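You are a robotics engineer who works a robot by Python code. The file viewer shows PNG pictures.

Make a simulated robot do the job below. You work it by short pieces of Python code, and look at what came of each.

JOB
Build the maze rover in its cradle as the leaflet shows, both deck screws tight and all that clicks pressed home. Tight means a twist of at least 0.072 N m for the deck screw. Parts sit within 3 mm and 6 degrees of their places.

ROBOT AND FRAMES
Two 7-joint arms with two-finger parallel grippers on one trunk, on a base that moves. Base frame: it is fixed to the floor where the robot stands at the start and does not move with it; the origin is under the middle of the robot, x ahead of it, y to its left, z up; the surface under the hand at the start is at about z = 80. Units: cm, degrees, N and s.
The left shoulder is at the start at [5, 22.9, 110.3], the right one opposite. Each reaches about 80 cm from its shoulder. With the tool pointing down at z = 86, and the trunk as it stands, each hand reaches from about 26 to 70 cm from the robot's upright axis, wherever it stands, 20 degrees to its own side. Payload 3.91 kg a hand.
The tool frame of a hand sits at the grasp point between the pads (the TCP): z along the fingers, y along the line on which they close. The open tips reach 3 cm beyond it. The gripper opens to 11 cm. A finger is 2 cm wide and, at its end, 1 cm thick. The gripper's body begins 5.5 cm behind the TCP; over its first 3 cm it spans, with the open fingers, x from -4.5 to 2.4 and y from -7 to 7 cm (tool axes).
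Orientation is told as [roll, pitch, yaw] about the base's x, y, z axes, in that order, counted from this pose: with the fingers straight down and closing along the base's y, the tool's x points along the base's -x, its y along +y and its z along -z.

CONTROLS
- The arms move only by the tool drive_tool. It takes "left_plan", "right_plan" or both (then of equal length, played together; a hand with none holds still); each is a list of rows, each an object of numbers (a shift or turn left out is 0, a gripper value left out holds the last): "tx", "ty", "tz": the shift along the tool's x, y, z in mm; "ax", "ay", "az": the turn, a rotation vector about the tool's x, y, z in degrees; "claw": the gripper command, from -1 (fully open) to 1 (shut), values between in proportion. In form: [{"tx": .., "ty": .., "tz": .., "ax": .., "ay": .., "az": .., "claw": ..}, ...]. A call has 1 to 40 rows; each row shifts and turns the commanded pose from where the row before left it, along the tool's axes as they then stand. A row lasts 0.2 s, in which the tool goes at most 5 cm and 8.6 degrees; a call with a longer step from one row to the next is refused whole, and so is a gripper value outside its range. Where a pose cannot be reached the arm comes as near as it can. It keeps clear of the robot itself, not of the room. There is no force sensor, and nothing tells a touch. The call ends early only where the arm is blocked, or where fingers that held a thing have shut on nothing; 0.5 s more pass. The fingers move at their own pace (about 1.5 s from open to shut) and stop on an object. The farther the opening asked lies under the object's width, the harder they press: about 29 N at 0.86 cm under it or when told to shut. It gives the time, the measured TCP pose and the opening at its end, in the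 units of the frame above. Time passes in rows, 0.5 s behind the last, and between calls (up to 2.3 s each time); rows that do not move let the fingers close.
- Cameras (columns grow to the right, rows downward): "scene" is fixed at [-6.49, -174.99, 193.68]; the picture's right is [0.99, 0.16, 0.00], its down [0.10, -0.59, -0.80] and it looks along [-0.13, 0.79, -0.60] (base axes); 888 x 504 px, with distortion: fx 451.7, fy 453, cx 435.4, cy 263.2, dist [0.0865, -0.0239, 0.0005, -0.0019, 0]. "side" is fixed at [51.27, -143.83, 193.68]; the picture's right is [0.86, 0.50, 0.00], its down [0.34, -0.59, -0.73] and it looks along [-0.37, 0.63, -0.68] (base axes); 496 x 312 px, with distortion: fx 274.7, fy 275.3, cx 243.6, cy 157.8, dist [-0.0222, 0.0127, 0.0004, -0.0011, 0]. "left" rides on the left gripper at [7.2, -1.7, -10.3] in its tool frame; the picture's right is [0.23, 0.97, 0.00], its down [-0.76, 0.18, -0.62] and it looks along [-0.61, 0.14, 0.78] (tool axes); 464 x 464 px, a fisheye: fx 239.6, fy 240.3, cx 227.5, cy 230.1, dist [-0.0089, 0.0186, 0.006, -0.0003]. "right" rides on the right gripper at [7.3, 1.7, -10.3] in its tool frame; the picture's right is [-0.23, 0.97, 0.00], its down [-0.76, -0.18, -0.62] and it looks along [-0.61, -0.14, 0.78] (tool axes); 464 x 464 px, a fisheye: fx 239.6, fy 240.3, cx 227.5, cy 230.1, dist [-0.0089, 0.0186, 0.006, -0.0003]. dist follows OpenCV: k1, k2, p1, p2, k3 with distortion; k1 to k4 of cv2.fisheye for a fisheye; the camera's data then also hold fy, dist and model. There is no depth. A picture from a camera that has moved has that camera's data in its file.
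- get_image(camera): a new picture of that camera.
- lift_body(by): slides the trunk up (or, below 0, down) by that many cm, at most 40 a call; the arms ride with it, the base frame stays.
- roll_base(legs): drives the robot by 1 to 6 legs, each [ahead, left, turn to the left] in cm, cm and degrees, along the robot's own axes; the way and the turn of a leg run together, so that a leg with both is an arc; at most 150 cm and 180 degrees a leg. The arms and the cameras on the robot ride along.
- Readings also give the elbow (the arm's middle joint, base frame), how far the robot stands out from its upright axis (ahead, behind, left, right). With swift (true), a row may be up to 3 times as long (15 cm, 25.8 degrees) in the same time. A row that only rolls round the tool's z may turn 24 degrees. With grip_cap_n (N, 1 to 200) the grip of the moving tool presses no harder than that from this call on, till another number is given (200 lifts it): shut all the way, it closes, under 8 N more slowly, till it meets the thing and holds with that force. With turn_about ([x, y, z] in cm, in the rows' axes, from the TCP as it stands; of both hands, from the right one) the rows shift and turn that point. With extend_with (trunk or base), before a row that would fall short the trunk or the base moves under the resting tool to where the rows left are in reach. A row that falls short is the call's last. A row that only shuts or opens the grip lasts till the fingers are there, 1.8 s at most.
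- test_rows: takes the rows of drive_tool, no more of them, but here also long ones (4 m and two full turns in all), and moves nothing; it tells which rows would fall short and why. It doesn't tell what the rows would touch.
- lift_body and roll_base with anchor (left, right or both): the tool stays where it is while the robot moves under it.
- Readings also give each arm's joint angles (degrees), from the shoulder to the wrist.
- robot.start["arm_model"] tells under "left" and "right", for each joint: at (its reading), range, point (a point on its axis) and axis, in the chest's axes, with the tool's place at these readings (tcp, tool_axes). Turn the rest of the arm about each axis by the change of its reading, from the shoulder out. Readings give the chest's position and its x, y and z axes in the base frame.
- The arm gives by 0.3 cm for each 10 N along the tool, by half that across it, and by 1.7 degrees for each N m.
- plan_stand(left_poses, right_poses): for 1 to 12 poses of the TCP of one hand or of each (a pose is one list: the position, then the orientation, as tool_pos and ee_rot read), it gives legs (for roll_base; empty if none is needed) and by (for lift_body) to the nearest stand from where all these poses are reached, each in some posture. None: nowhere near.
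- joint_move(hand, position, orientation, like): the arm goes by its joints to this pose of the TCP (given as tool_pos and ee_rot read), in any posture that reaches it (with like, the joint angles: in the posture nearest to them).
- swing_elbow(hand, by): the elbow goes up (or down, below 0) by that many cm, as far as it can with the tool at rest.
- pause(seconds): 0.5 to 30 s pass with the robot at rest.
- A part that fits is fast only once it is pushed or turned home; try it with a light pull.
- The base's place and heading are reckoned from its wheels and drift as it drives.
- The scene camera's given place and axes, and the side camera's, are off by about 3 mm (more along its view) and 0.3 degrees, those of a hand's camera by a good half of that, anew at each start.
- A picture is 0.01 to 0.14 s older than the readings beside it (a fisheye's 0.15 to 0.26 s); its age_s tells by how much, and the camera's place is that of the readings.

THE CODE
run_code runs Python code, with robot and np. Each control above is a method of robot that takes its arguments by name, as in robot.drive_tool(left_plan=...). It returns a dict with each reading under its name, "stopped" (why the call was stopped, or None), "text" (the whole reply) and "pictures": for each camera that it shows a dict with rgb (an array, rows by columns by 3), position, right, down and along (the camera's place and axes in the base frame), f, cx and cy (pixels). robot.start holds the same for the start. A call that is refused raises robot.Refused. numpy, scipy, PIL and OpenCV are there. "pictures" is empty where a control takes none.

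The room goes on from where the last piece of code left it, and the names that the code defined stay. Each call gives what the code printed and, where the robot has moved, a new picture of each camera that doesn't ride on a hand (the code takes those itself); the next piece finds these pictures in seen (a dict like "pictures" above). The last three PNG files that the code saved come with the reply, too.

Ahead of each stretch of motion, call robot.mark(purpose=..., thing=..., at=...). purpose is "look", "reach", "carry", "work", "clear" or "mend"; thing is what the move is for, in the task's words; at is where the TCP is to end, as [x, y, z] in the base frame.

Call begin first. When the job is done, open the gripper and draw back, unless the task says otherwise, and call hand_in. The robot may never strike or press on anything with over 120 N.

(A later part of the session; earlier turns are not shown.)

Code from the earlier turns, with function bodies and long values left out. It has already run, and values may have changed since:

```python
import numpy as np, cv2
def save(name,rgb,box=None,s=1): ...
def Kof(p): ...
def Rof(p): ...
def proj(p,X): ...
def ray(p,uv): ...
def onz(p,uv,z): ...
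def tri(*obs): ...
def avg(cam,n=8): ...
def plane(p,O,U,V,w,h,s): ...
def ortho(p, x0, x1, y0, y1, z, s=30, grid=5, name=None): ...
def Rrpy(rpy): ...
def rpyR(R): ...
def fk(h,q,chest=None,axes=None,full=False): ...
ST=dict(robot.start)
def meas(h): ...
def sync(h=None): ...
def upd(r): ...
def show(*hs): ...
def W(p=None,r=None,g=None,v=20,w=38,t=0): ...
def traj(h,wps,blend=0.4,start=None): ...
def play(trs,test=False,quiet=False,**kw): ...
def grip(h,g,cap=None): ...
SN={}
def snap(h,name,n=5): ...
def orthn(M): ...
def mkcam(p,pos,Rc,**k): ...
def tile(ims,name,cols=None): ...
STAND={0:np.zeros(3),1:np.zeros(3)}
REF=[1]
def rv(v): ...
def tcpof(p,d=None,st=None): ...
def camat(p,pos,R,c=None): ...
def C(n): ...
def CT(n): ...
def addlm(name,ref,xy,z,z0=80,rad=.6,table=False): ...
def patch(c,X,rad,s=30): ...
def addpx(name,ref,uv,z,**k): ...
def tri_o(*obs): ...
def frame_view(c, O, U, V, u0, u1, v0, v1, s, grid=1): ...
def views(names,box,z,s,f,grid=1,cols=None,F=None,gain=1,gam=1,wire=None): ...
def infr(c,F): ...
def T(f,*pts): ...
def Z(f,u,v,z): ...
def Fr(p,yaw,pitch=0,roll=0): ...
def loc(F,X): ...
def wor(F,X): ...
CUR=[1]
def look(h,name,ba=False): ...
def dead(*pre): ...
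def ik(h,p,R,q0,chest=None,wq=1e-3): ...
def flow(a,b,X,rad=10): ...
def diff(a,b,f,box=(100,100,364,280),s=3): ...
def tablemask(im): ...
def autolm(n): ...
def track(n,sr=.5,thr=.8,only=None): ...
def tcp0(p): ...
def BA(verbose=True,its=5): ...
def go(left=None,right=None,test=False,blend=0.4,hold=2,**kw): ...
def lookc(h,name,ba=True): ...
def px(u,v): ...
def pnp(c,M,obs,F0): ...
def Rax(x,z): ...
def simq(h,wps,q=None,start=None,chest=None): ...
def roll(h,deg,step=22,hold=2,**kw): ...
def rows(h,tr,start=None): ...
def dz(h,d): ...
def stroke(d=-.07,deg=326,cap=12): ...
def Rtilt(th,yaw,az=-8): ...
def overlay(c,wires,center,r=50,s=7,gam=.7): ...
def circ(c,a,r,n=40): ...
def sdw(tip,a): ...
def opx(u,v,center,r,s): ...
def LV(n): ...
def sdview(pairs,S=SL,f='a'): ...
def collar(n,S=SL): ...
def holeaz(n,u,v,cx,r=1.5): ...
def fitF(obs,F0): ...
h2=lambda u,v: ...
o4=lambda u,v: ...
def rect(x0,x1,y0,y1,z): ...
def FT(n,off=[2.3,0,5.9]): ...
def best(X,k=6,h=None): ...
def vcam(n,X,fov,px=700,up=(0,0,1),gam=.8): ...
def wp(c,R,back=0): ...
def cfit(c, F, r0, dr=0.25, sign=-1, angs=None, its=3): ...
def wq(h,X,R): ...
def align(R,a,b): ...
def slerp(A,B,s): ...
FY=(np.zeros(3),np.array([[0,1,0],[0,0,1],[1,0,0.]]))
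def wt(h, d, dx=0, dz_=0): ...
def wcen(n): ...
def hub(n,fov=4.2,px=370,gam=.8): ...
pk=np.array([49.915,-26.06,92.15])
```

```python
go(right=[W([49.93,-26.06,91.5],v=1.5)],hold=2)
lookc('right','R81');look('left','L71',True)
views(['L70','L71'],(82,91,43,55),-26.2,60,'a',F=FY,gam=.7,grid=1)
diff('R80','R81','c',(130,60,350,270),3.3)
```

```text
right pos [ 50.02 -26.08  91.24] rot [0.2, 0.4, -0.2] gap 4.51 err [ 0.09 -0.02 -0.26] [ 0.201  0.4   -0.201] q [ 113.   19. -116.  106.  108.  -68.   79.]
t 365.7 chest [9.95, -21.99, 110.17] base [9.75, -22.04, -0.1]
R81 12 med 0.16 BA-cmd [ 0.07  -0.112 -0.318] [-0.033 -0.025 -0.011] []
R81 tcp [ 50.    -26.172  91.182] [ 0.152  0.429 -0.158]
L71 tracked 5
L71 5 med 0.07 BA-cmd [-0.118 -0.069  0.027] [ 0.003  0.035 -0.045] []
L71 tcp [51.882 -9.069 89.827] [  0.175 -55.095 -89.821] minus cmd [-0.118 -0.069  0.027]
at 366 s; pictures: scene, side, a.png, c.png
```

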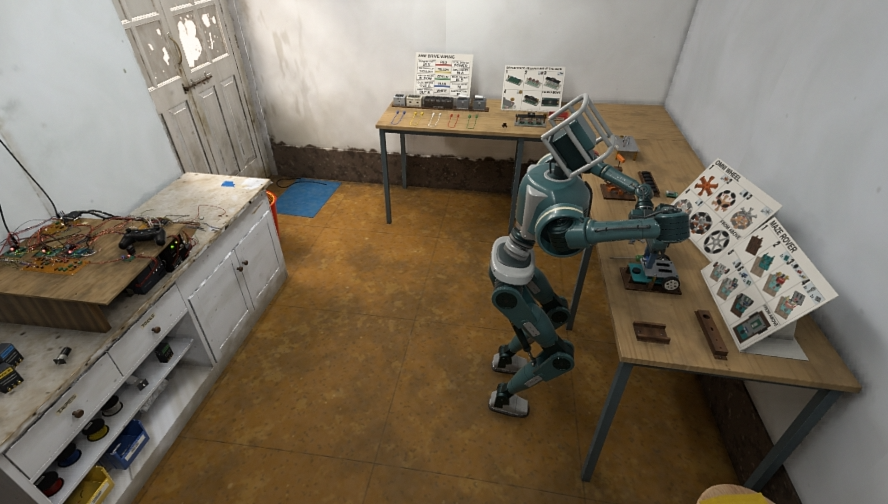

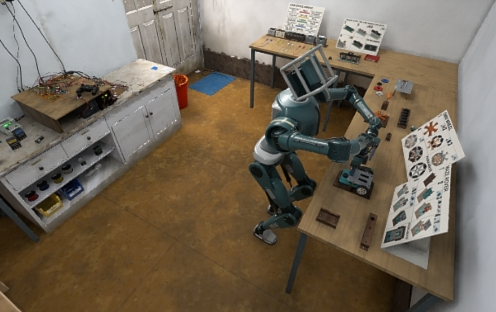

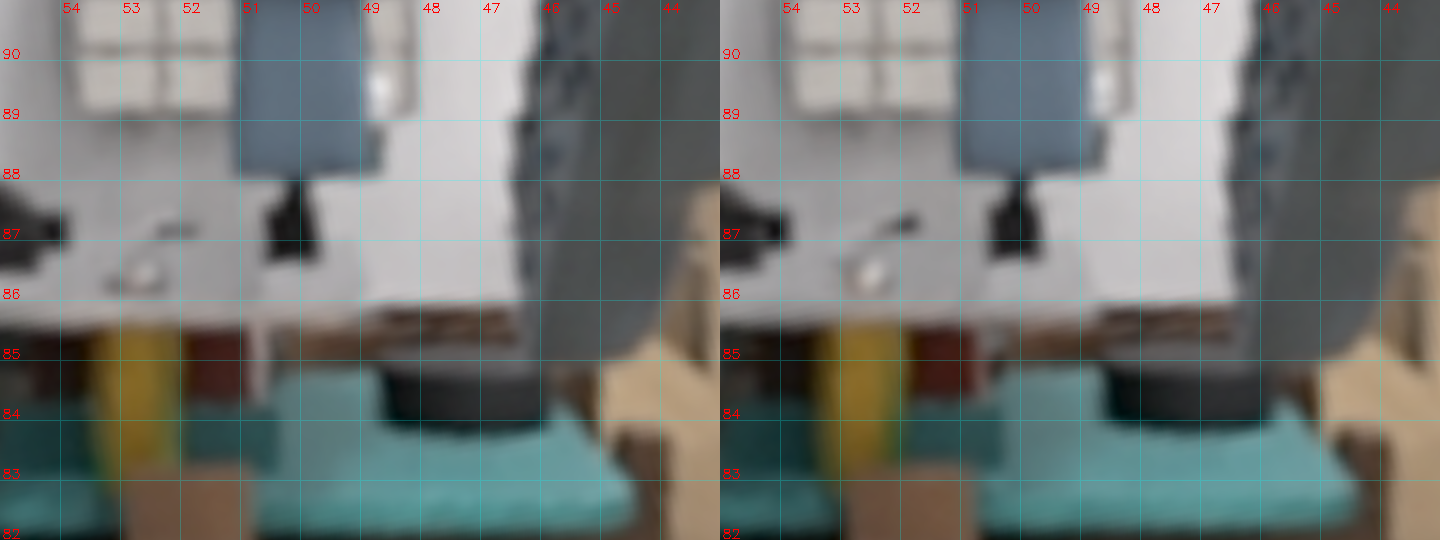

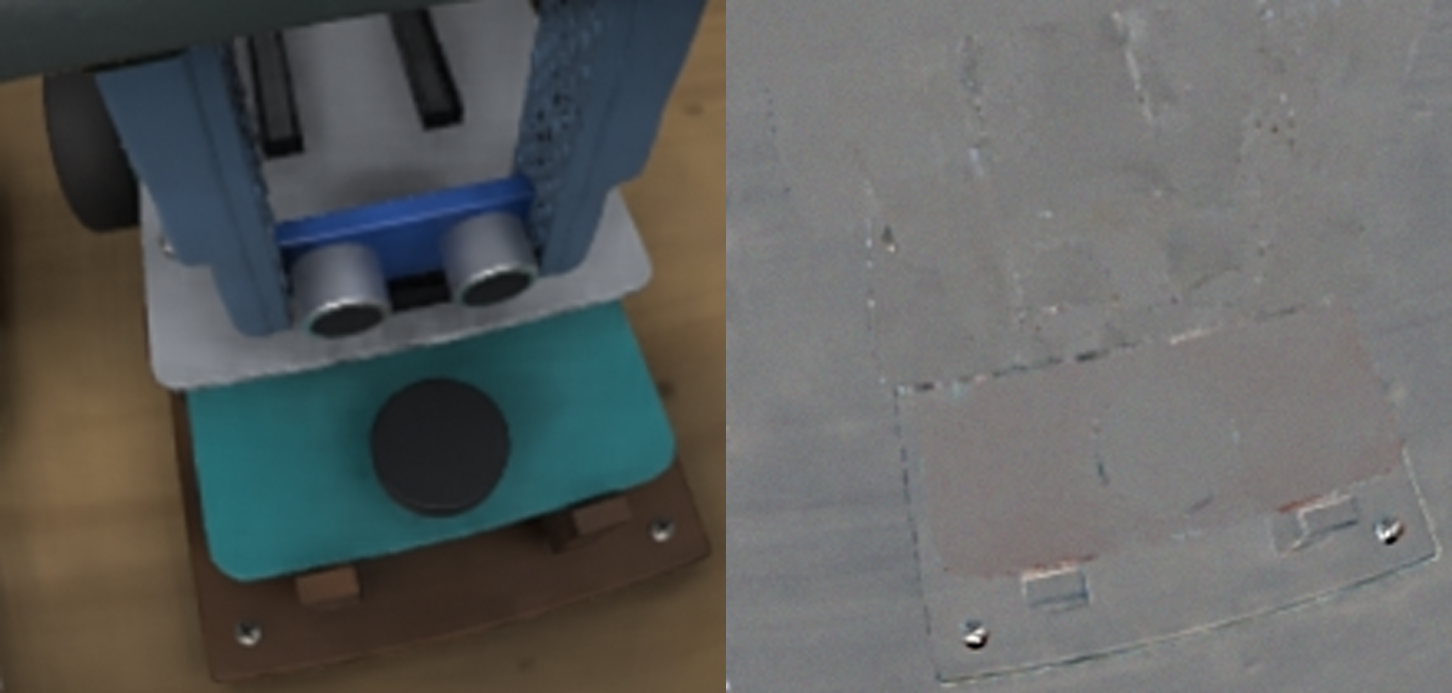

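```python
go(right=[W([49.93,-26.06,91.75],v=1.2)],hold=2)
lookc('right','R82')
diff('R80','R82','c',(130,60,350,270),3.3)
```

```text
right pos [ 50.04 -26.14  91.56] rot [0.2, 0.3, -0.2] gap 4.51 err [ 0.11 -0.08 -0.19] [ 0.201  0.3   -0.201] q [ 113.   19. -116.  106.  108.  -68.   78.]
t 366.8 chest [9.95, -21.99, 110.17] base [9.75, -22.04, -0.1]
R82 13 med 0.17 BA-cmd [ 0.101 -0.093 -0.215] [-0.005  0.006 -0.019] []
R82 tcp [ 50.031 -26.153  91.535] [ 0.163  0.36  -0.165]
at 367 s; pictures: scene, side, c.png
```

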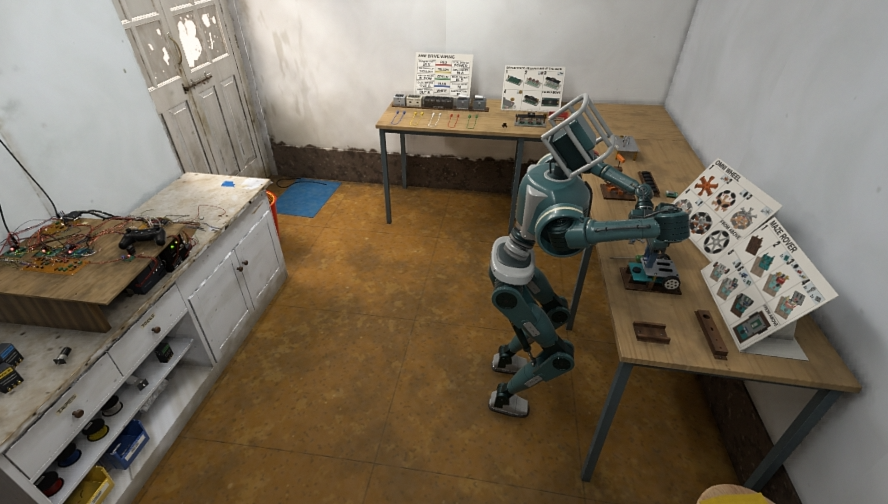

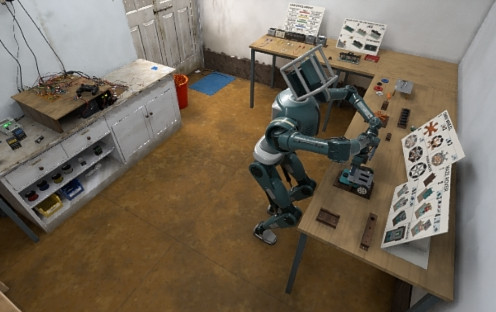

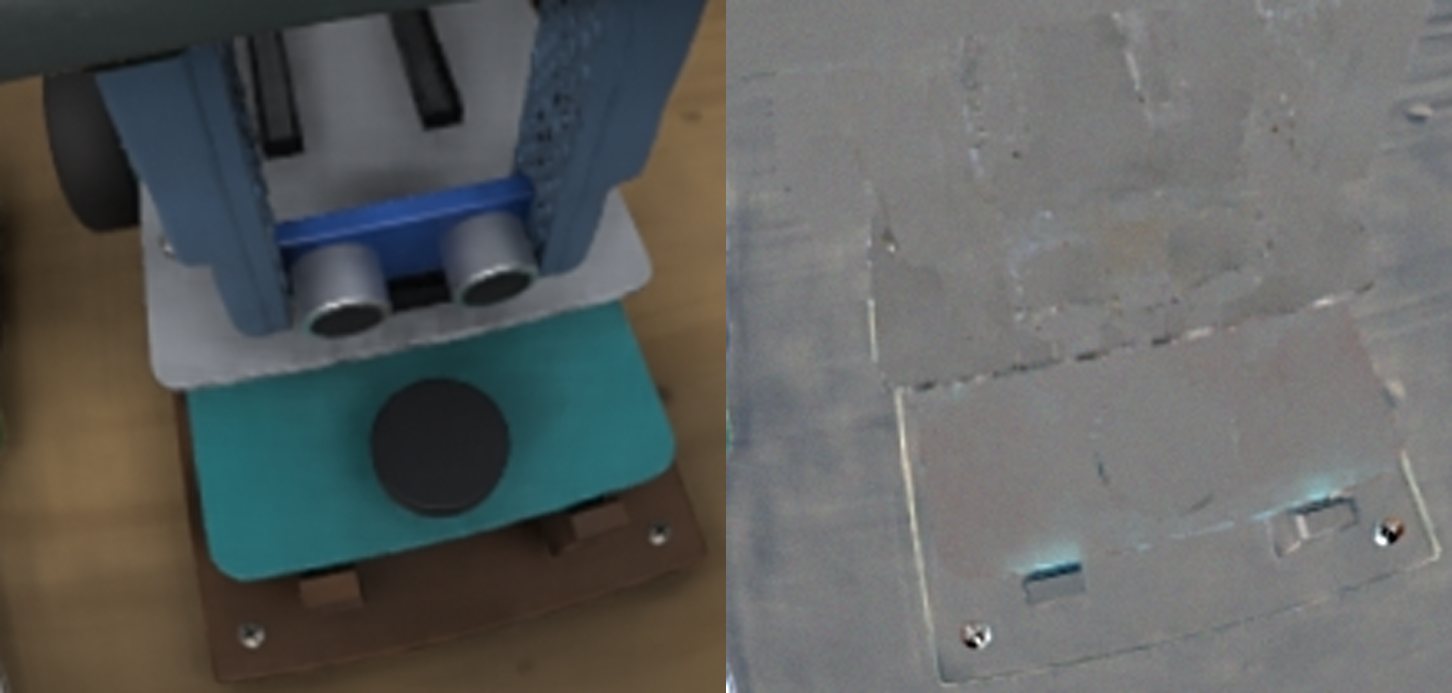

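```python
go(right=[W([49.93,-26.08,91.2],v=1.2)],hold=1)
robot.mark(purpose='clear',thing='sensor',at=[50,-26.1,96])
grip('right',6.2);lookc('right','R83')
diff('R80','R83','c',(130,60,350,270),3.3)
b=best([76,44.5,81],12);print(b)
s=avg('side');s2=avg('scene')
tile([vcam(n,[76,44.5,81],24,490) for _,n,_ in b[:4]]+[vcam(s,[76,44.5,81],40,490),vcam(s2,[76,44.5,81],40,490)],'a.png',3)
tile([vcam(s,[62,30,81],100,740),vcam(s2,[62,30,81],100,740)],'b.png',2)
```

```text
right pos [ 50.05 -26.12  91.15] rot [0.2, 0.3, -0.2] gap 4.51 err [ 0.12 -0.04 -0.05] [ 0.201  0.3   -0.201] q [ 113.   19. -116.  106.  108.  -68.   79.]
t 368.1 chest [9.91, -21.99, 110.18] base [9.75, -22.04, -0.1]
right pos [ 50.05 -26.13  91.15] rot [0.2, -0.1, -0.2] gap 6.2 err [ 0.12 -0.05 -0.05] [ 0.2 -0.1 -0.2] q [ 113.   19. -116.  106.  107.  -67.   79.]
t 368.9 chest [9.92, -21.99, 110.17] base [9.75, -22.04, -0.1]
R83 12 med 0.20 BA-cmd [ 0.129 -0.057 -0.021] [ 0.016  0.03  -0.052] [('aR6_2', 2.2)]
R83 tcp [ 50.059 -26.137  91.179] [ 0.241 -0.032 -0.267]
[(np.float64(94.6), 'R70', array([206., 209.])), (np.float64(94.7), 'R71', array([206., 210.])), (np.float64(94.7), 'R72', array([205., 209.])), (np.float64(94.7), 'R73', array([205., 208.])), (np.float64(95.4), 'R69', array([207., 208.])), (np.float64(96.2), 'R68', array([207., 208.])), (np.float64(97.3), 'R67', array([205., 196.]))]
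at 369 s; pictures: scene, side, c.png, a.png, b.png
```

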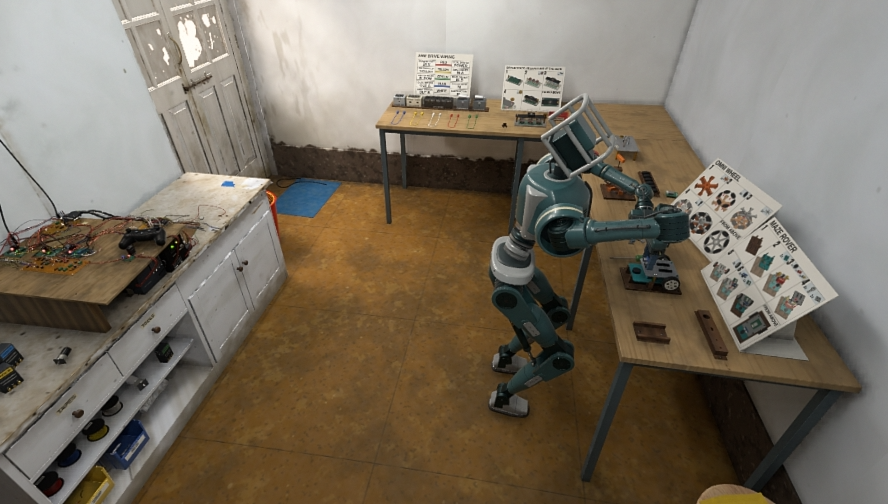

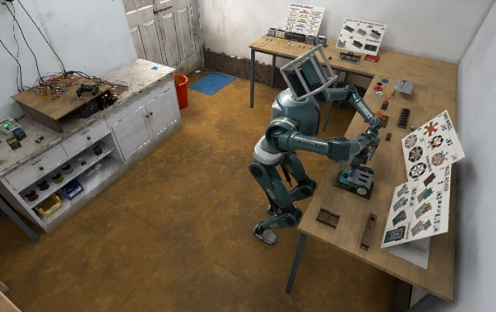

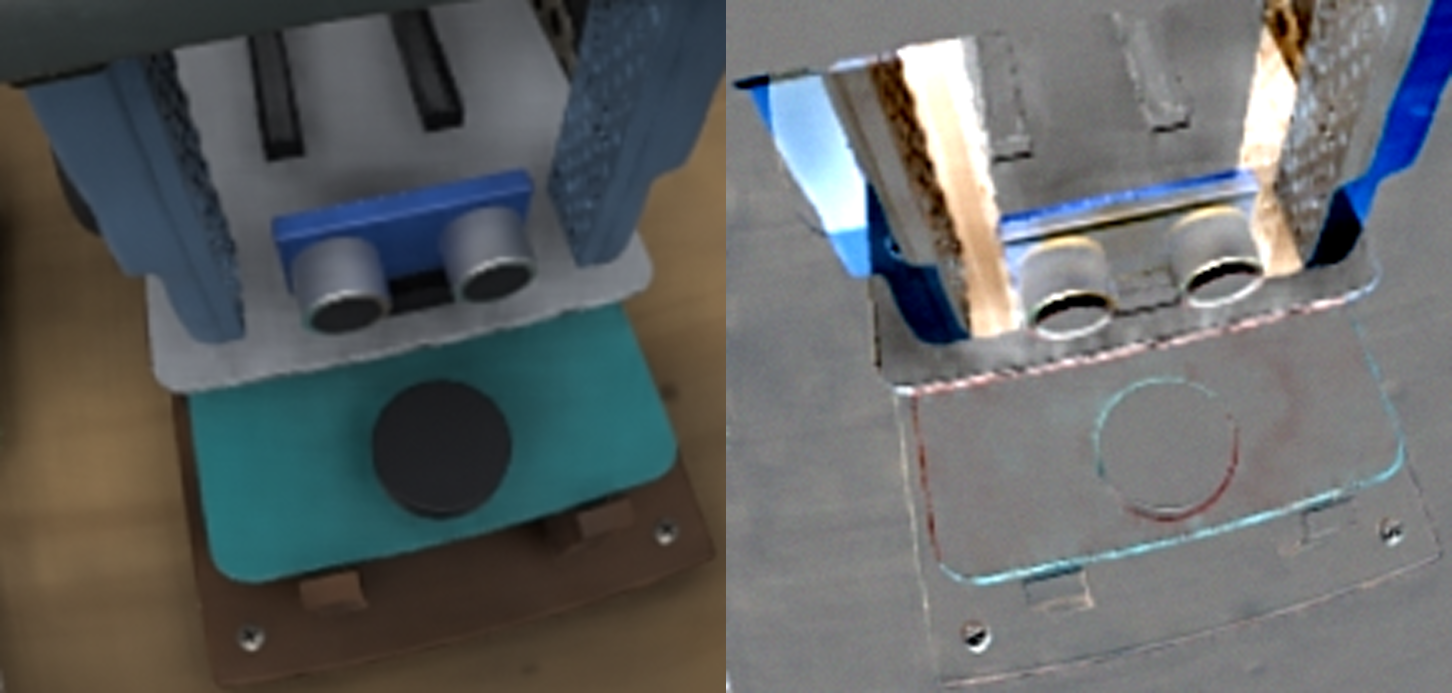

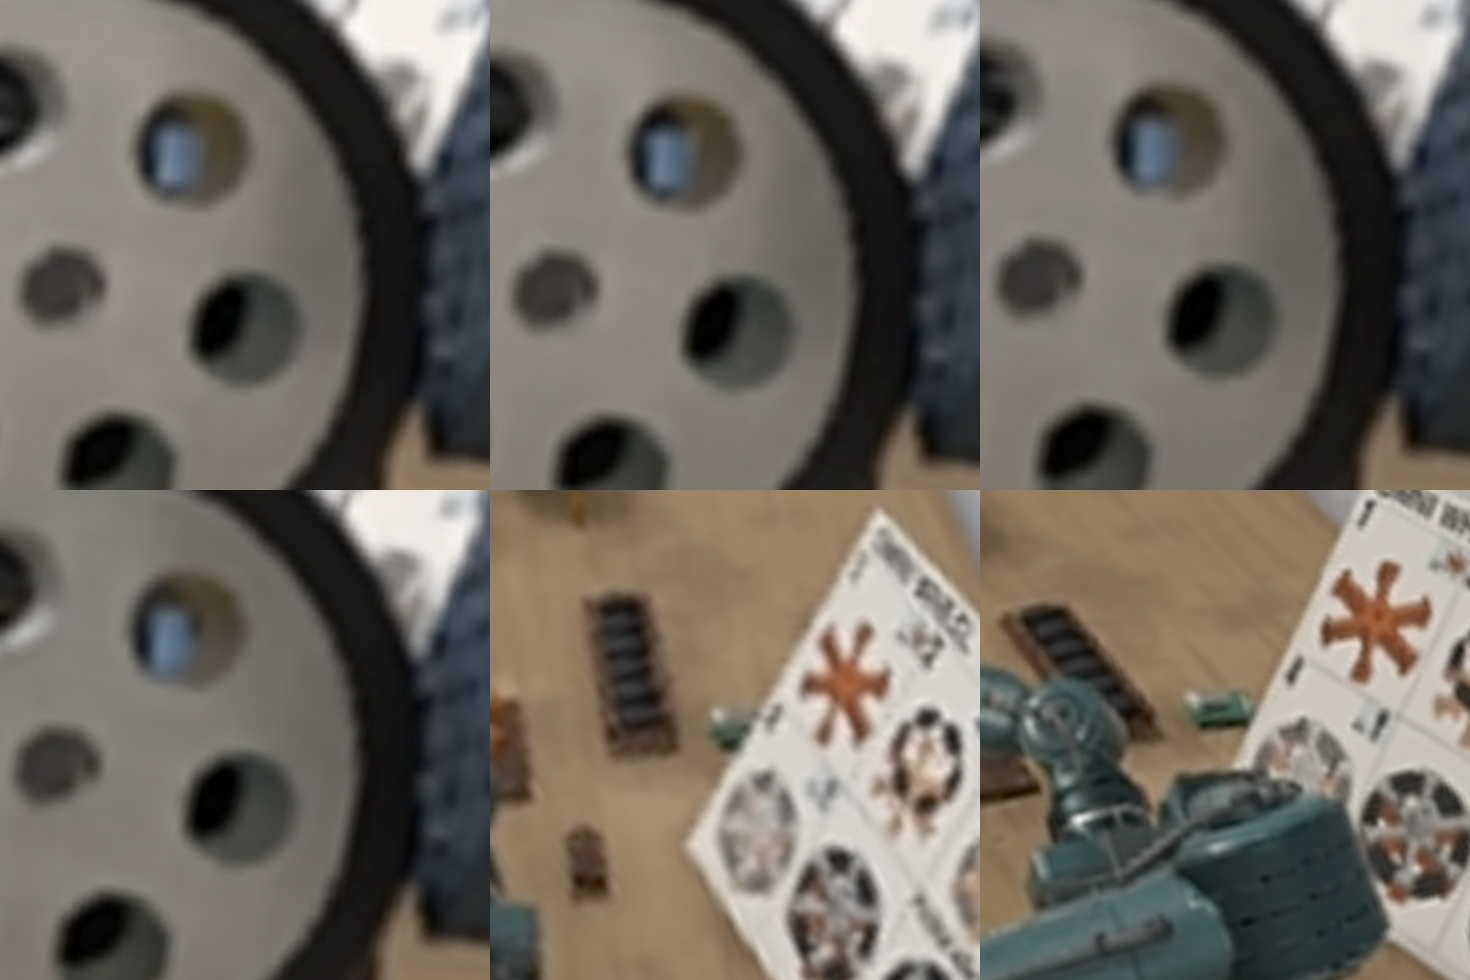

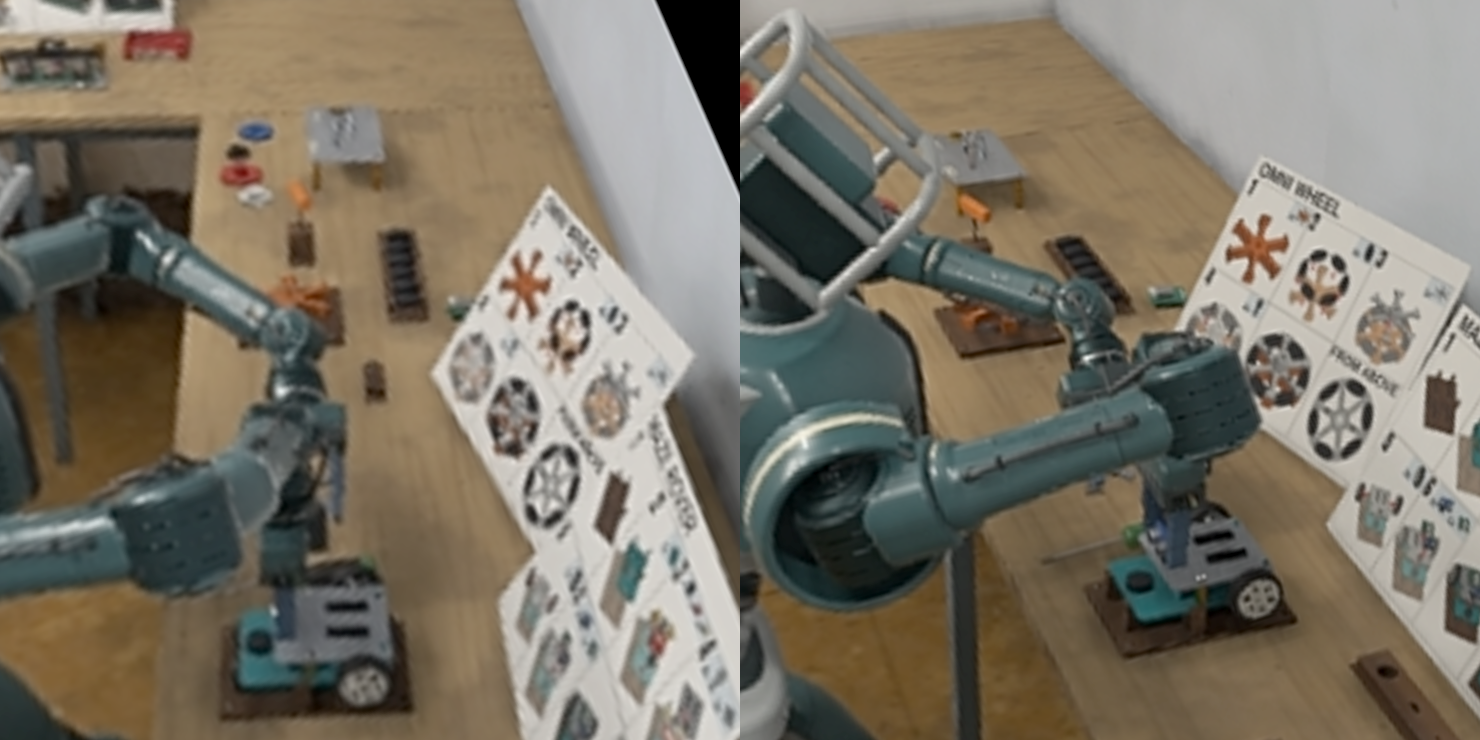

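```python
print(robot.start['arm_model']['left']['range']); print({k:v for k,v in ST.items() if k not in('text',)}); print(STAND,CUR,REF)
for t in (15,25,35):
    Rb=Rrpy([0,t,168]);Rr=Rrpy([0,t,180])
    P=[list(np.array([76,44.5,z])-2.3*Rb[:,2])+[0,t,168] for z in(81.4,88)]+[list(np.array([56.4,-26.2,z])-2.3*Rr[:,2])+[0,t,180] for z in(87.3,93)]
    r=robot.plan_stand(left_poses=[[float(v) for v in p] for p in P]);print(t,r['text'])
```

```text
[[-66.0, 170.0], [-23.0, 147.0], [-147.0, 147.0], [2.0, 144.0], [-164.0, 164.0], [-115.0, 115.0], [-172.0, 172.0]]
{'stopped': None, 't': 368.9, 'left_tool_pos': [51.84, -9.02, 89.84], 'left_ee_rot': [0.2, -55.1, -89.8], 'left_finger_gap': 7.02, 'left_joint angles': [64.0, 61.2, -75.9, 109.3, -58.0, 49.7, 118.0], 'left_elbow': [29.91, 26.66, 103.61], 'right_tool_pos': [50.05, -26.13, 91.15], 'right_ee_rot': [0.2, -0.1, -0.2], 'right_finger_gap': 6.2, 'right_joint angles': [112.8, 18.9, -116.1, 106.1, 107.1, -67.3, 79.1], 'right_elbow': [42.67, -53.06, 121.16], 'trunk travel left (down, up)': [-32.3, 18.0], 'robot x, y, heading': [9.75, -22.04, -0.1], 'stands out': [47.6, 29.5, 55.8, 37.6], 'chest position': [9.92, -21.99, 110.17], 'chest axes': [[1.0, 0.0001, 0.0], [-0.0001, 1.0, 0.0], [0.0, 0.0, 1.0]], 'pictures': {'scene': {'position': array([  -6.49, -174.99,  193.68]), 'right': array([0.986, 0.164, 0.   ]), 'down': array([ 0.099, -0.594, -0.798]), 'along': array([-0.131,  0.787, -0.602]), 'f': 451.7, 'cx': 435.4, 'cy': 263.2, 'fy': 453.0, 'dist': array([ 0.086, -0.024,  0.001, -0.002,  0.   ]), 'model': 'radial', 'age_s': 0.084, 'rgb': array([[[192, 195, 196],
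        [194, 198, 197],
        [195, 199, 197],
        ...,
        [161, 163, 162],
        [160, 162, 161],
        [161, 162, 161]],

       [[194, 197, 197],
        [194, 198, 197],
        [196, 199, 197],
        ...,
        [160, 162, 162],
        [161, 162, 162],
        [161, 162, 161]],

       [[195, 198, 197],
        [194, 197, 195],
        [196, 198, 197],
        ...,
        [160, 162, 161],
        [160, 162, 161],
        [161, 163, 162]],

       ...,

       [[ 57,  54,  49],
        [ 57,  54,  49],
        [ 58,  54,  49],
        ...,
        [130, 131, 128],
        [131, 131, 129],
        [130, 130, 128]],

       [[ 58,  55,  50],
        [ 58,  55,  50],
        [ 59,  55,  50],
        ...,
        [132, 132, 129],
        [132, 133, 130],
        [131, 132, 130]],

       [[ 57,  55,  48],
        [ 58,  55,  50],
        [ 59,  55,  51],
        ...,
        [131, 131, 129],
        [131, 131, 128],
        [131, 132, 131]]], shape=(504, 888, 3), dtype=uint8)}, 'right': {'position': array([ 32.82, -25.84, 113.4 ]), 'right': array([ 0.229,  0.974, -0.   ]), 'down': array([ 0.76 , -0.178,  0.625]), 'along': array([ 0.608, -0.143, -0.781]), 'f': 239.6, 'cx': 227.5, 'cy': 230.1, 'fy': 240.3, 'dist': array([-0.009,  0.019,  0.006, -0.   ]), 'model': 'fisheye', 'age_s': 0.245, 'rgb': array([[[0, 1, 0],
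        [0, 0, 0],
        [0, 0, 0],
        ...,
        [0, 0, 0],
        [0, 0, 0],
        [0, 1, 0]],

       [[0, 1, 1],
        [0, 1, 1],
        [0, 0, 0],
        ...,
        [0, 0, 0],
        [0, 1, 1],
        [0, 0, 0]],

       [[0, 0, 1],
        [1, 1, 2],
        [0, 1, 1],
        ...,
        [0, 1, 0],
        [0, 0, 0],
        [0, 0, 0]],

       ...,

       [[0, 0, 0],
        [0, 0, 0],
        [0, 0, 0],
        ...,
        [0, 0, 0],
        [0, 0, 1],
        [0, 1, 0]],

       [[0, 0, 0],
        [0, 0, 1],
        [1, 0, 1],
        ...,
        [0, 0, 0],
        [0, 0, 0],
        [0, 0, 0]],

       [[0, 0, 0],
        [0, 0, 1],
        [1, 0, 1],
        ...,
        [0, 1, 1],
        [0, 0, 1],
        [0, 0, 0]]], shape=(464, 464, 3), dtype=uint8)}, 'left': {'position': array([ 27.88,   1.93, 120.31]), 'right': array([-0.228,  0.974,  0.   ]), 'down': array([0.762, 0.178, 0.622]), 'along': array([ 0.606,  0.142, -0.783]), 'f': 239.6, 'cx': 227.5, 'cy': 230.1, 'fy': 240.3, 'dist': array([-0.009,  0.019,  0.006, -0.   ]), 'model': 'fisheye', 'age_s': 0.184, 'rgb': array([[[0, 0, 0],
        [0, 0, 1],
        [0, 0, 0],
        ...,
        [0, 0, 0],
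        [0, 0, 0],
        [0, 0, 0]],

       [[0, 0, 0],
        [0, 0, 0],
        [0, 0, 0],
        ...,
        [0, 0, 0],
        [1, 1, 1],
        [2, 1, 1]],

       [[0, 1, 0],
        [0, 1, 0],
        [0, 0, 0],
        ...,
        [0, 0, 0],
        [0, 0, 0],
        [1, 1, 0]],

       ...,

       [[0, 0, 0],
        [0, 0, 0],
        [0, 1, 0],
        ...,
        [0, 0, 0],
        [0, 0, 0],
        [1, 1, 2]],

       [[0, 0, 0],
        [1, 1, 1],
        [1, 2, 1],
        ...,
        [0, 0, 0],
        [0, 0, 0],
        [0, 0, 0]],

       [[0, 0, 0],
        [0, 0, 0],
        [1, 1, 0],
        ...,
        [0, 0, 0],
        [1, 0, 1],
        [0, 0, 0]]], shape=(464, 464, 3), dtype=uint8)}, 'side': {'position': array([  51.27, -143.83,  193.68]), 'right': array([0.864, 0.504, 0.   ]), 'down': array([ 0.343, -0.588, -0.733]), 'along': array([-0.369,  0.633, -0.681]), 'f': 274.7, 'cx': 243.6, 'cy': 157.8, 'fy': 275.3, 'dist': array([-0.022,  0.013,  0.   , -0.001,  0.   ]), 'model': 'radial', 'age_s': 0.066, 'rgb': array([[[130, 124, 107],
        [139, 133, 116],
        [134, 126, 111],
        ...,
        [128, 127, 127],
        [123, 123, 123],
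        [134, 135, 135]],

       [[118, 113, 102],
        [135, 129, 117],
        [131, 124, 112],
        ...,
        [126, 125, 126],
        [125, 125, 126],
        [150, 150, 152]],

       [[118, 116, 111],
        [115, 111, 105],
        [107, 103,  96],
        ...,
        [125, 125, 127],
        [137, 138, 140],
        [155, 155, 159]],

       ...,

       [[134, 106,  73],
        [135, 107,  73],
        [137, 108,  74],
        ...,
        [168, 173, 179],
        [170, 174, 180],
        [171, 176, 182]],

       [[134, 107,  73],
        [134, 106,  73],
        [136, 107,  74],
        ...,
        [170, 175, 181],
        [169, 174, 180],
        [171, 176, 181]],

       [[133, 105,  72],
        [133, 104,  71],
        [134, 104,  72],
        ...,
        [170, 175, 180],
        [170, 175, 180],
        [172, 176, 182]]], shape=(312, 496, 3), dtype=uint8)}}, 'arm_model': {'left': {'at': [99.91, 18.17, -65.1, 104.98, -72.31, 113.92, -87.32], 'range': [[-66.0, 170.0], [-23.0, 147.0], [-147.0, 147.0], [2.0, 144.0], [-164.0, 164.0], [-115.0, 115.0], [-172.0, 172.0]], 'point': [[5.0, 16.46, 0.0], [5.0, 22.9, 0.0], [13.7, 25.8, 1.52], [34.43, 30.85, 6.0], [35.93, 22.24, 10.44], [35.06, 3.61, 18.72], [35.06, 3.61, 13.22]], 'axis': [[0.0, -1.0, 0.0], [-0.1721, 0.0, 0.9851], [-0.9359, -0.3119, -0.1635], [0.2855, -0.4001, -0.8709], [0.0428, 0.9131, -0.4055], [0.9989, -0.0468, 0.0], [0.0, -0.0001, 1.0]], 'slides': [False, False, False, False, False, False, False], 'tcp': [35.06, 3.61, -0.28], 'tool_axes': [[-1.0, 0.0, 0.0], [0.0, 1.0, 0.0001], [0.0, 0.0001, -1.0]]}, 'right': {'at': [-28.24, 132.35, 33.92, 112.04, 123.79, -75.52, 40.28], 'range': [[-66.0, 170.0], [-23.0, 147.0], [-147.0, 147.0], [2.0, 144.0], [-164.0, 164.0], [-115.0, 115.0], [-172.0,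 172.0]], 'point': [[5.0, -16.46, 0.0], [5.0, -22.9, 0.0], [7.96, -29.77, 5.52], [16.74, -45.06, 18.34], [25.11, -40.14, 17.02], [40.19, -27.37, 11.92], [40.19, -27.37, 6.42]], 'axis': [[0.0, -1.0, 0.0], [-0.881, 0.0, 0.4732], [0.3188, -0.739, 0.5935], [-0.2015, 0.559, 0.8043], [0.7389, 0.6258, -0.2499], [0.6464, -0.763, 0.0007], [0.0006, -0.0004, -1.0]], 'slides': [False, False, False, False, False, False, False], 'tcp': [40.2, -27.38, -7.08], 'tool_axes': [[-1.0, 0.0002, -0.0006], [0.0002, 1.0, -0.0004], [0.0006, -0.0004, -1.0]]}}, "left joints allow a turn about the tool's z of": [300.0, -60.0], "right joints allow a turn about the tool's z of": [120.0, -250.0], 'stopped in row 16 (right hand)': 'the held thing left the tool; the commanded pose is now the measured one'}
{0: array([-0.14 ,  0.077,  0.131]), 1: array([0., 0., 0.])} [1] [1]
15 legs: [[0.0, 30.0, 0.0], [0.0, 0.0, -60.0]]
by: 0.0
25 legs: [[0.0, 30.0, 0.0], [0.0, 0.0, -60.0]]
by: 0.0
35 legs: [[7.5, 15.0, 0.0]]
by: 0.0
at 369 s; pictures: scene, side
```

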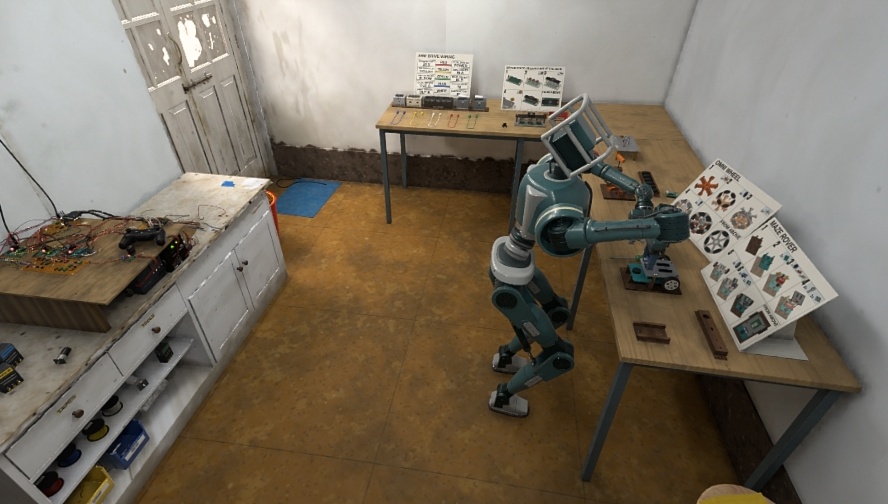

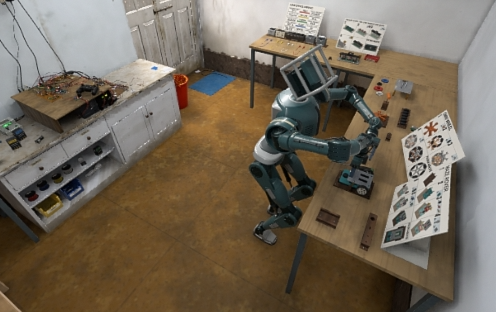

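```python
ST.pop('pictures',None)
s2=avg('scene');s=avg('side')
print('legs',onz(s2,(570,328),0),onz(s2,(584,480),0),'knee',tri([(s2,(573,355)),(s,(297,214))]) if True else '', 'toe',onz(s2,(528,408),0),'edge',onz(s2,(618,358),80),onz(s2,(597,270),80))
for (dx,dy,t) in[(0,22,30),(3,20,30),(5,18,30),(3,18,35),(5,22,25)]:
    D=np.array([dx,dy,0.]);Rb=Rrpy([0,t,168]);Rr=Rrpy([0,t,180])
    pb=np.array([76,44.5,81.0])-2.5*Rb[:,2];pr=np.array([56.4,-26.2,87.3])-2.5*Rr[:,2]
    w=[W([56,8,95],Rrpy([0,t,195])),W(pb+[0,0,7]-D,Rb),W(pb-D),W(pb+[0,0,7]-D),W(np.array([60,25,96])-D),W(pr+[0,0,7]-D,Rr),W(pr-D)]
    print(dx,dy,t);simq('left',w)
```

```text
Traceback (most recent call last):
  File "code118", line 3, in <module>
    print('legs',onz(s2,(570,328),0),onz(s2,(584,480),0),'knee',tri([(s2,(573,355)),(s,(297,214))]) if True else '', 'toe',onz(s2,(528,408),0),'edge',onz(s2,(618,358),80),onz(s2,(597,270),80))
                                                                ~~~^^^^^^^^^^^^^^^^^^^^^^^^^^^^^^^^
  File "code2", line 33, in tri
    d=ray(p,uv);M=np.eye(3)-np.outer(d,d);A+=M;b+=M@p['position']
  File "code2", line 20, in ray
    uv=np.asarray(uv,float); d=p['dist']
ValueError: setting an array element with a sequence. The requested array has an inhomogeneous shape after 1 dimensions. The detected shape was (2,) + inhomogeneous part.
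at 369 s; pictures: none, as the robot has not moved
```

```python
print('legs',onz(s2,(570,328),0),onz(s2,(584,480),0),'knee',tri((s2,(573,355)),(s,(297,214))), 'toe',onz(s2,(528,408),0),'edge',onz(s2,(618,358),80),onz(s2,(597,270),80))
for (dx,dy,t) in[(0,22,30),(3,20,30),(5,18,30),(3,18,35),(5,22,25)]:
    D=np.array([dx,dy,0.]);Rb=Rrpy([0,t,168]);Rr=Rrpy([0,t,180])
    pb=np.array([76,44.5,81.0])-2.5*Rb[:,2];pr=np.array([56.4,-26.2,87.3])-2.5*Rr[:,2]
    w=[W([56,8,95],Rrpy([0,t,195])),W(pb+[0,0,7]-D,Rb),W(pb-D),W(pb+[0,0,7]-D),W(np.array([60,25,96])-D),W(pr+[0,0,7]-D,Rr),W(pr-D)]
    print(dx,dy,t);simq('left',w)
```

```text
legs [40.808 28.537  0.   ] [ 39.675 -63.157   0.   ] knee (array([ 28.762, -37.982,  48.932]), [array([-0.5, -1.3]), array([0. , 0.9])]) toe [ 16.262 -31.484   0.   ] edge [ 35.391 -66.668  80.   ] [ 34.292 -20.038  80.   ]
0 22 30
[56.  8. 95.] [  88.   69.  -85.  124. -117.   83.   71.] 0.01 [ 28.  29. 110.]
[74.777 22.76  90.165] [ 81.  52. -79.  55. -91.  60. -11.] 0.04 [ 35.  24. 107.]
[74.777 22.76  83.165] [ 73.  49. -79.  51. -90.  52. -14.] 0.01 [ 36.  23. 104.]
[74.777 22.76  90.165] [ 80.  52. -79.  55. -91.  60. -11.] 0.0 [ 35.  24. 107.]
[60.  3. 96.] [  85.   62.  -80.  115. -109.   74.   42.] 0.01 [ 31.  27. 109.]
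[ 55.15  -48.2    96.465] [  94.  -23.  -90.   66. -116.   81.   89.] 3.52 [ 43. -13. 112.]
[ 55.15  -48.2    89.465] [  82.  -23.  -90.   65. -129.   80.   89.] 3.53 [ 42. -13. 106.]
3 20 30
[56.  8. 95.] [  88.   69.  -85.  124. -117.   83.   71.] 0.01 [ 28.  29. 110.]
[71.777 24.76  90.165] [ 80.  59. -80.  63. -90.  59. -10.] 0.04 [ 32.  26. 107.]
[71.777 24.76  83.165] [ 72.  57. -81.  59. -89.  51. -13.] 0.01 [ 33.  26. 105.]
[71.777 24.76  90.165] [ 80.  59. -80.  62. -90.  59. -10.] 0.0 [ 32.  26. 107.]
[57.  5. 96.] [  85.   69.  -79.  121. -108.   73.   42.] 0.01 [ 28.  29. 109.]
[ 52.15  -46.2    96.465] [  95.  -23.  -90.   71. -115.   87.   93.] 2.07 [ 43. -13. 113.]
[ 52.15  -46.2    89.465] [  81.  -23.  -90.   70. -129.   87.   93.] 2.07 [ 42. -13. 106.]
5 18 30
[56.  8. 95.] [  88.   69.  -85.  124. -117.   83.   71.] 0.01 [ 28.  29. 110.]
[69.777 26.76  90.165] [ 79.  63. -80.  66. -89.  59. -12.] 0.04 [ 30.  28. 108.]
[69.777 26.76  83.165] [ 72.  61. -81.  62. -87.  50. -15.] 0.01 [ 31.  27. 105.]
[69.777 26.76  90.165] [ 79.  63. -80.  65. -89.  59. -12.] 0.01 [ 30.  28. 108.]
[55.  7. 96.] [  84.   75.  -79.  125. -107.   72.   40.] 0.01 [ 25.  30. 110.]
[ 50.15  -44.2    96.465] [  95.  -23.  -89.   74. -115.   92.   96.] 0.77 [ 43. -13. 113.]
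[ 50.15  -44.2    89.465] [  82.  -23.  -91.   74. -128.   92.   96.] 0.76 [ 42. -13. 106.]
3 18 35
[56.  8. 95.] [  87.   70.  -86.  127. -123.   81.   74.] 0.01 [ 28.  29. 110.]
[71.597 26.798 90.048] [ 78.  62. -80.  63. -87.  53. -14.] 0.04 [ 31.  27. 107.]
[71.597 26.798 83.048] [ 71.  59. -81.  59. -84.  45. -18.] 0.01 [ 32.  27. 105.]
[71.597 26.798 90.048] [ 78.  62. -80.  63. -87.  53. -14.] 0.01 [ 31.  27. 107.]
[57.  7. 96.] [  83.   75.  -79.  123. -111.   66.   40.] 0.01 [ 25.  30. 109.]
[ 51.966 -44.2    96.348] [  93.  -23.  -89.   74. -122.   92.   95.] 0.76 [ 43. -13. 112.]
[ 51.966 -44.2    89.348] [  80.  -23.  -91.   73. -135.   92.   95.] 0.74 [ 42. -13. 105.]
5 22 25
[56.  8. 95.] [  88.   67.  -84.  120. -112.   85.   68.] 0.01 [ 29.  29. 110.]
[69.967 22.72  90.266] [ 81.  60. -81.  68. -93.  65.  -4.] 0.03 [ 32.  27. 108.]
[69.967 22.72  83.266] [ 74.  58. -82.  65. -93.  56.  -6.] 0.0 [ 32.  26. 105.]
[69.967 22.72  90.266] [ 81.  60. -81.  68. -93.  65.  -4.] 0.0 [ 32.  27. 108.]
[55.  3. 96.] [  87.   66.  -80.  123. -105.   79.   45.] 0.01 [ 29.  29. 110.]
[ 50.343 -48.2    96.566] [  97.  -23.  -90.   71. -109.   83.   94.] 3.42 [ 42. -13. 114.]
[ 50.343 -48.2    89.566] [  83.  -23.  -90.   71. -123.   84.   93.] 3.42 [ 42. -13. 107.]
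at 369 s; pictures: none, as the robot has not moved
```

```python
Rb=Rrpy([0,30,168]);Rr=Rrpy([0,30,180])
rw=[W([49.93,-26.08,95],None,6.2,v=10),W([56,-45,93.5],[0,-35,80],7,v=14)]
lw=[W([55,3,94],[0,-15,222],7.5,v=16),W([66,23,94],Rb,7.5,v=16)]
r=go(left=lw,right=rw,test=True)
if 'every row' in r['text']:
    robot.mark(purpose='reach',thing='green board',at=[74.8,44.8,83.2])
    go(left=[W(t=.4)],right=rw[:1],hold=0,blend=.2) if False else None
    go(left=lw,right=rw,hold=1)
    look('right','R84',True)
    tile([cv2.resize(SN['R84']['rgb'][0:300,60:400][::-1,::-1],None,fx=2.2,fy=2.2,interpolation=cv2.INTER_CUBIC),vcam('R84',[53,-26.2,86.5],20,700)],'a.png',2)
```

```text
22 rows: every row is in reach
left pos [65.85 22.93 93.95] rot [0.1, 30.0, 168.3] gap 7.51 err [-0.15 -0.07 -0.05] [-0.085  0.018  0.25 ] q [ 78.  71. -74.  84. -94.  64.   1.]
right pos [ 56.16 -44.94  93.31] rot [0.2, -35.2, 79.7] gap 6.98 err [ 0.16  0.06 -0.19] [ 0.226  0.126 -0.185] q [ 100.   66. -105.  104.  119.  -59.  -51.]
t 373.3 chest [9.88, -22.02, 110.4] base [9.75, -22.04, -0.1]
R84 tracked 9
R84 9 med 0.34 BA-cmd [ 0.066  0.008 -0.079] [ 0.002 -0.052 -0.02 ] [('aR11_0', 1.7), ('aR4_0', 1.2)]
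R84 tcp [ 56.066 -44.992  93.421] [  0.081 -35.117  79.787] minus cmd [ 0.066  0.008 -0.079]
at 373 s; pictures: scene, side, a.png
```

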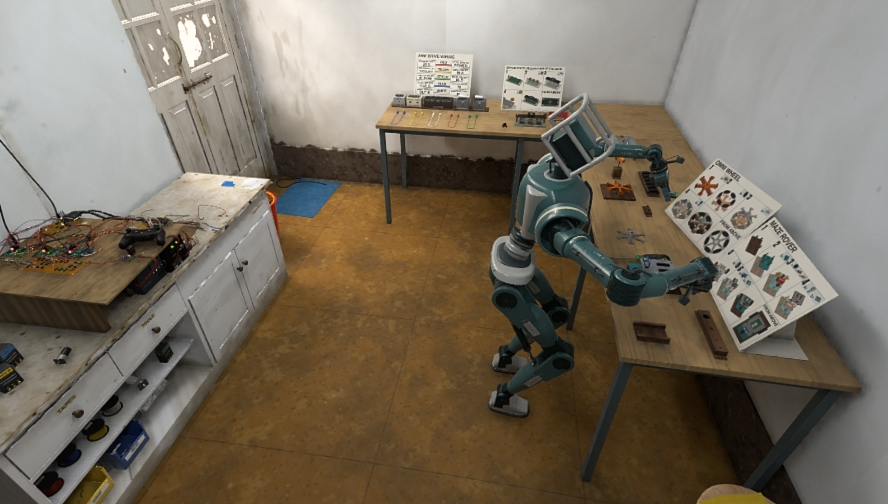

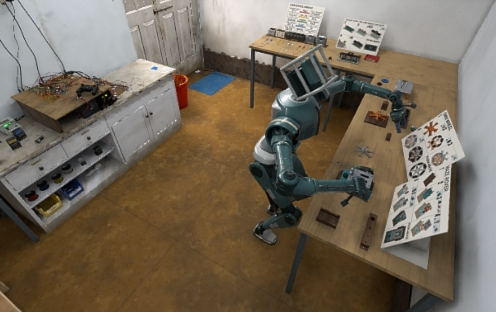

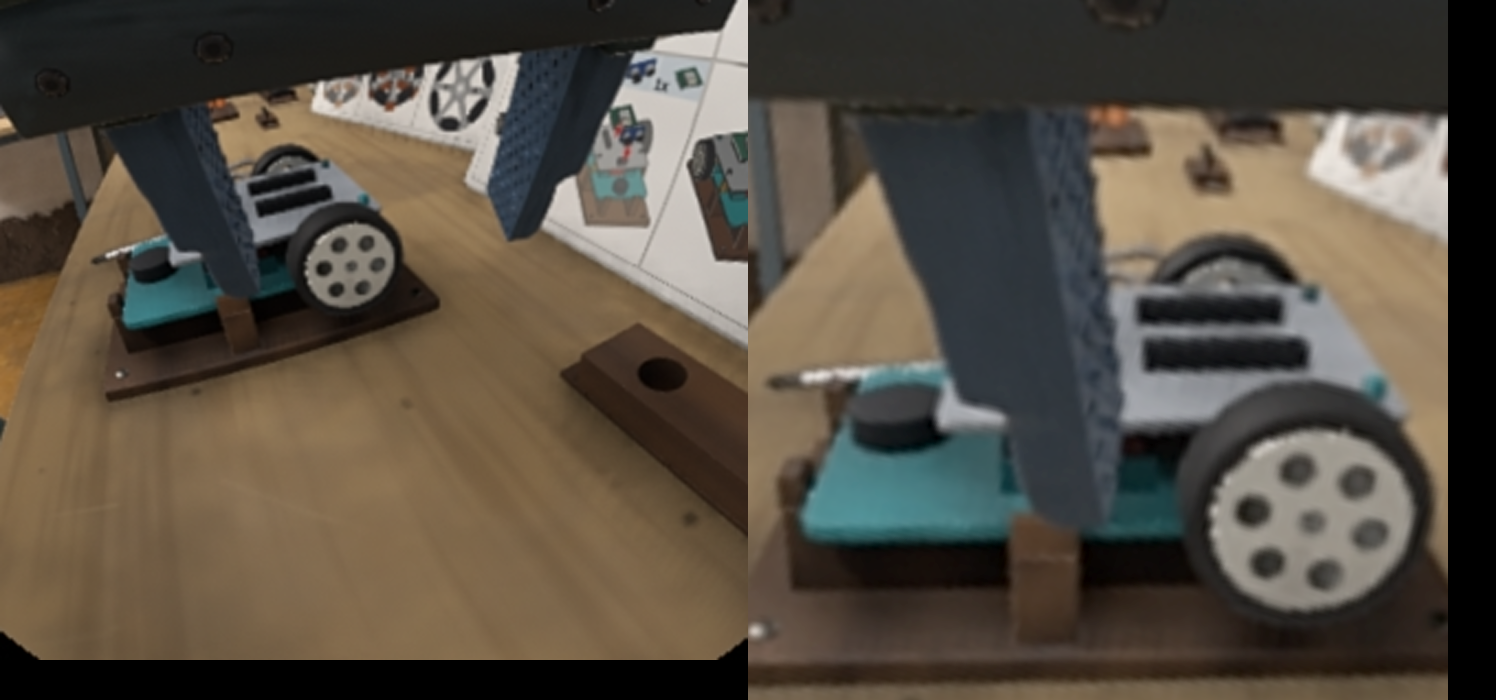

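```python
look('left','L72',False)
robot.mark(purpose='reach',thing='green board',at=[74.8,44.8,83.2])
r=robot.roll_base(legs=[[3,13,0]],anchor='right');upd(r);print(r['text'][:600]);sync();show()
STAND[2]=np.zeros(3);CUR[0]=2
look('right','R85',True);look('left','L73',False);print(STAND)
tile([cv2.resize(SN[n]['rgb'][0:300,30:430][::-1,::-1],None,fx=1.85,fy=1.85,interpolation=cv2.INTER_CUBIC) for n in('R85','L73')],'a.png',2)
views(['L72','L73'],(66,84,36,54),81.5,40,'b',gam=.8)
```

```text
L72 tracked 7
L72 tcp [65.91  22.934 93.986] [  0.162  29.992 168.176] minus cmd [-0.09  -0.066 -0.014]
t: 376.6
left_tool_pos: [68.92, 35.88, 93.98]
left_ee_rot: [0.1, 29.9, 168.3]
left_finger_gap: 7.51
left_joint angles: [78.4, 70.5, -74.5, 83.7, -94.5, 64.1, 0.7]
left_elbow: [29.79, 42.42, 108.18]
right_tool_pos: [56.09, -45.19, 93.36]
right_ee_rot: [0.2, -35.2, 79.7]
right_finger_gap: 6.98
right_joint angles: [100.0, 80.4, -103.8, 96.8, 124.0, -71.9, -70.1]
right_elbow: [24.79, -62.17, 111.03]
trunk travel left (down, up): [-32.3, 18.0]
robot x, y, heading: [12.5, -9.09, -0.1]
stands out: [59.2, 29.5, 57.3, 58.8]
chest position: [12.88, -9.23, 110.27]
chest axes: [[1.0, 0.0005, 0.0001], [-0.
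left pos [68.92 35.88 93.98] rot [0.1, 29.9, 168.3] gap 7.51 err [0. 0. 0.] [0. 0. 0.] q [ 78.  70. -74.  84. -94.  64.   1.]
right pos [ 56.09 -45.19  93.36] rot [0.2, -35.2, 79.7] gap 6.98 err [0. 0. 0.] [0. 0. 0.] q [ 100.   80. -104.   97.  124.  -72.  -70.]
t 376.6 chest [12.88, -9.23, 110.27] base [12.5, -9.09, -0.1]
R85 tracked 10
R85 10 med 0.19 BA-cmd [-0.004  0.113  0.038] [ 0.004 -0.019 -0.003] [('aR4_0', 1.5)]
R85 tcp [ 56.086 -45.077  93.398] [  0.128 -35.118  79.747] minus cmd [-0.004  0.113  0.038]
L73 tracked 8
L73 tcp [69.003 35.914 93.994] [  0.161  29.896 168.182] minus cmd [0.083 0.034 0.014]
{0: array([-0.14 ,  0.078,  0.13 ]), 1: array([0., 0., 0.]), 2: array([ 0.047,  0.195, -0.069])}
at 377 s; pictures: scene, side, a.png, b.png
```

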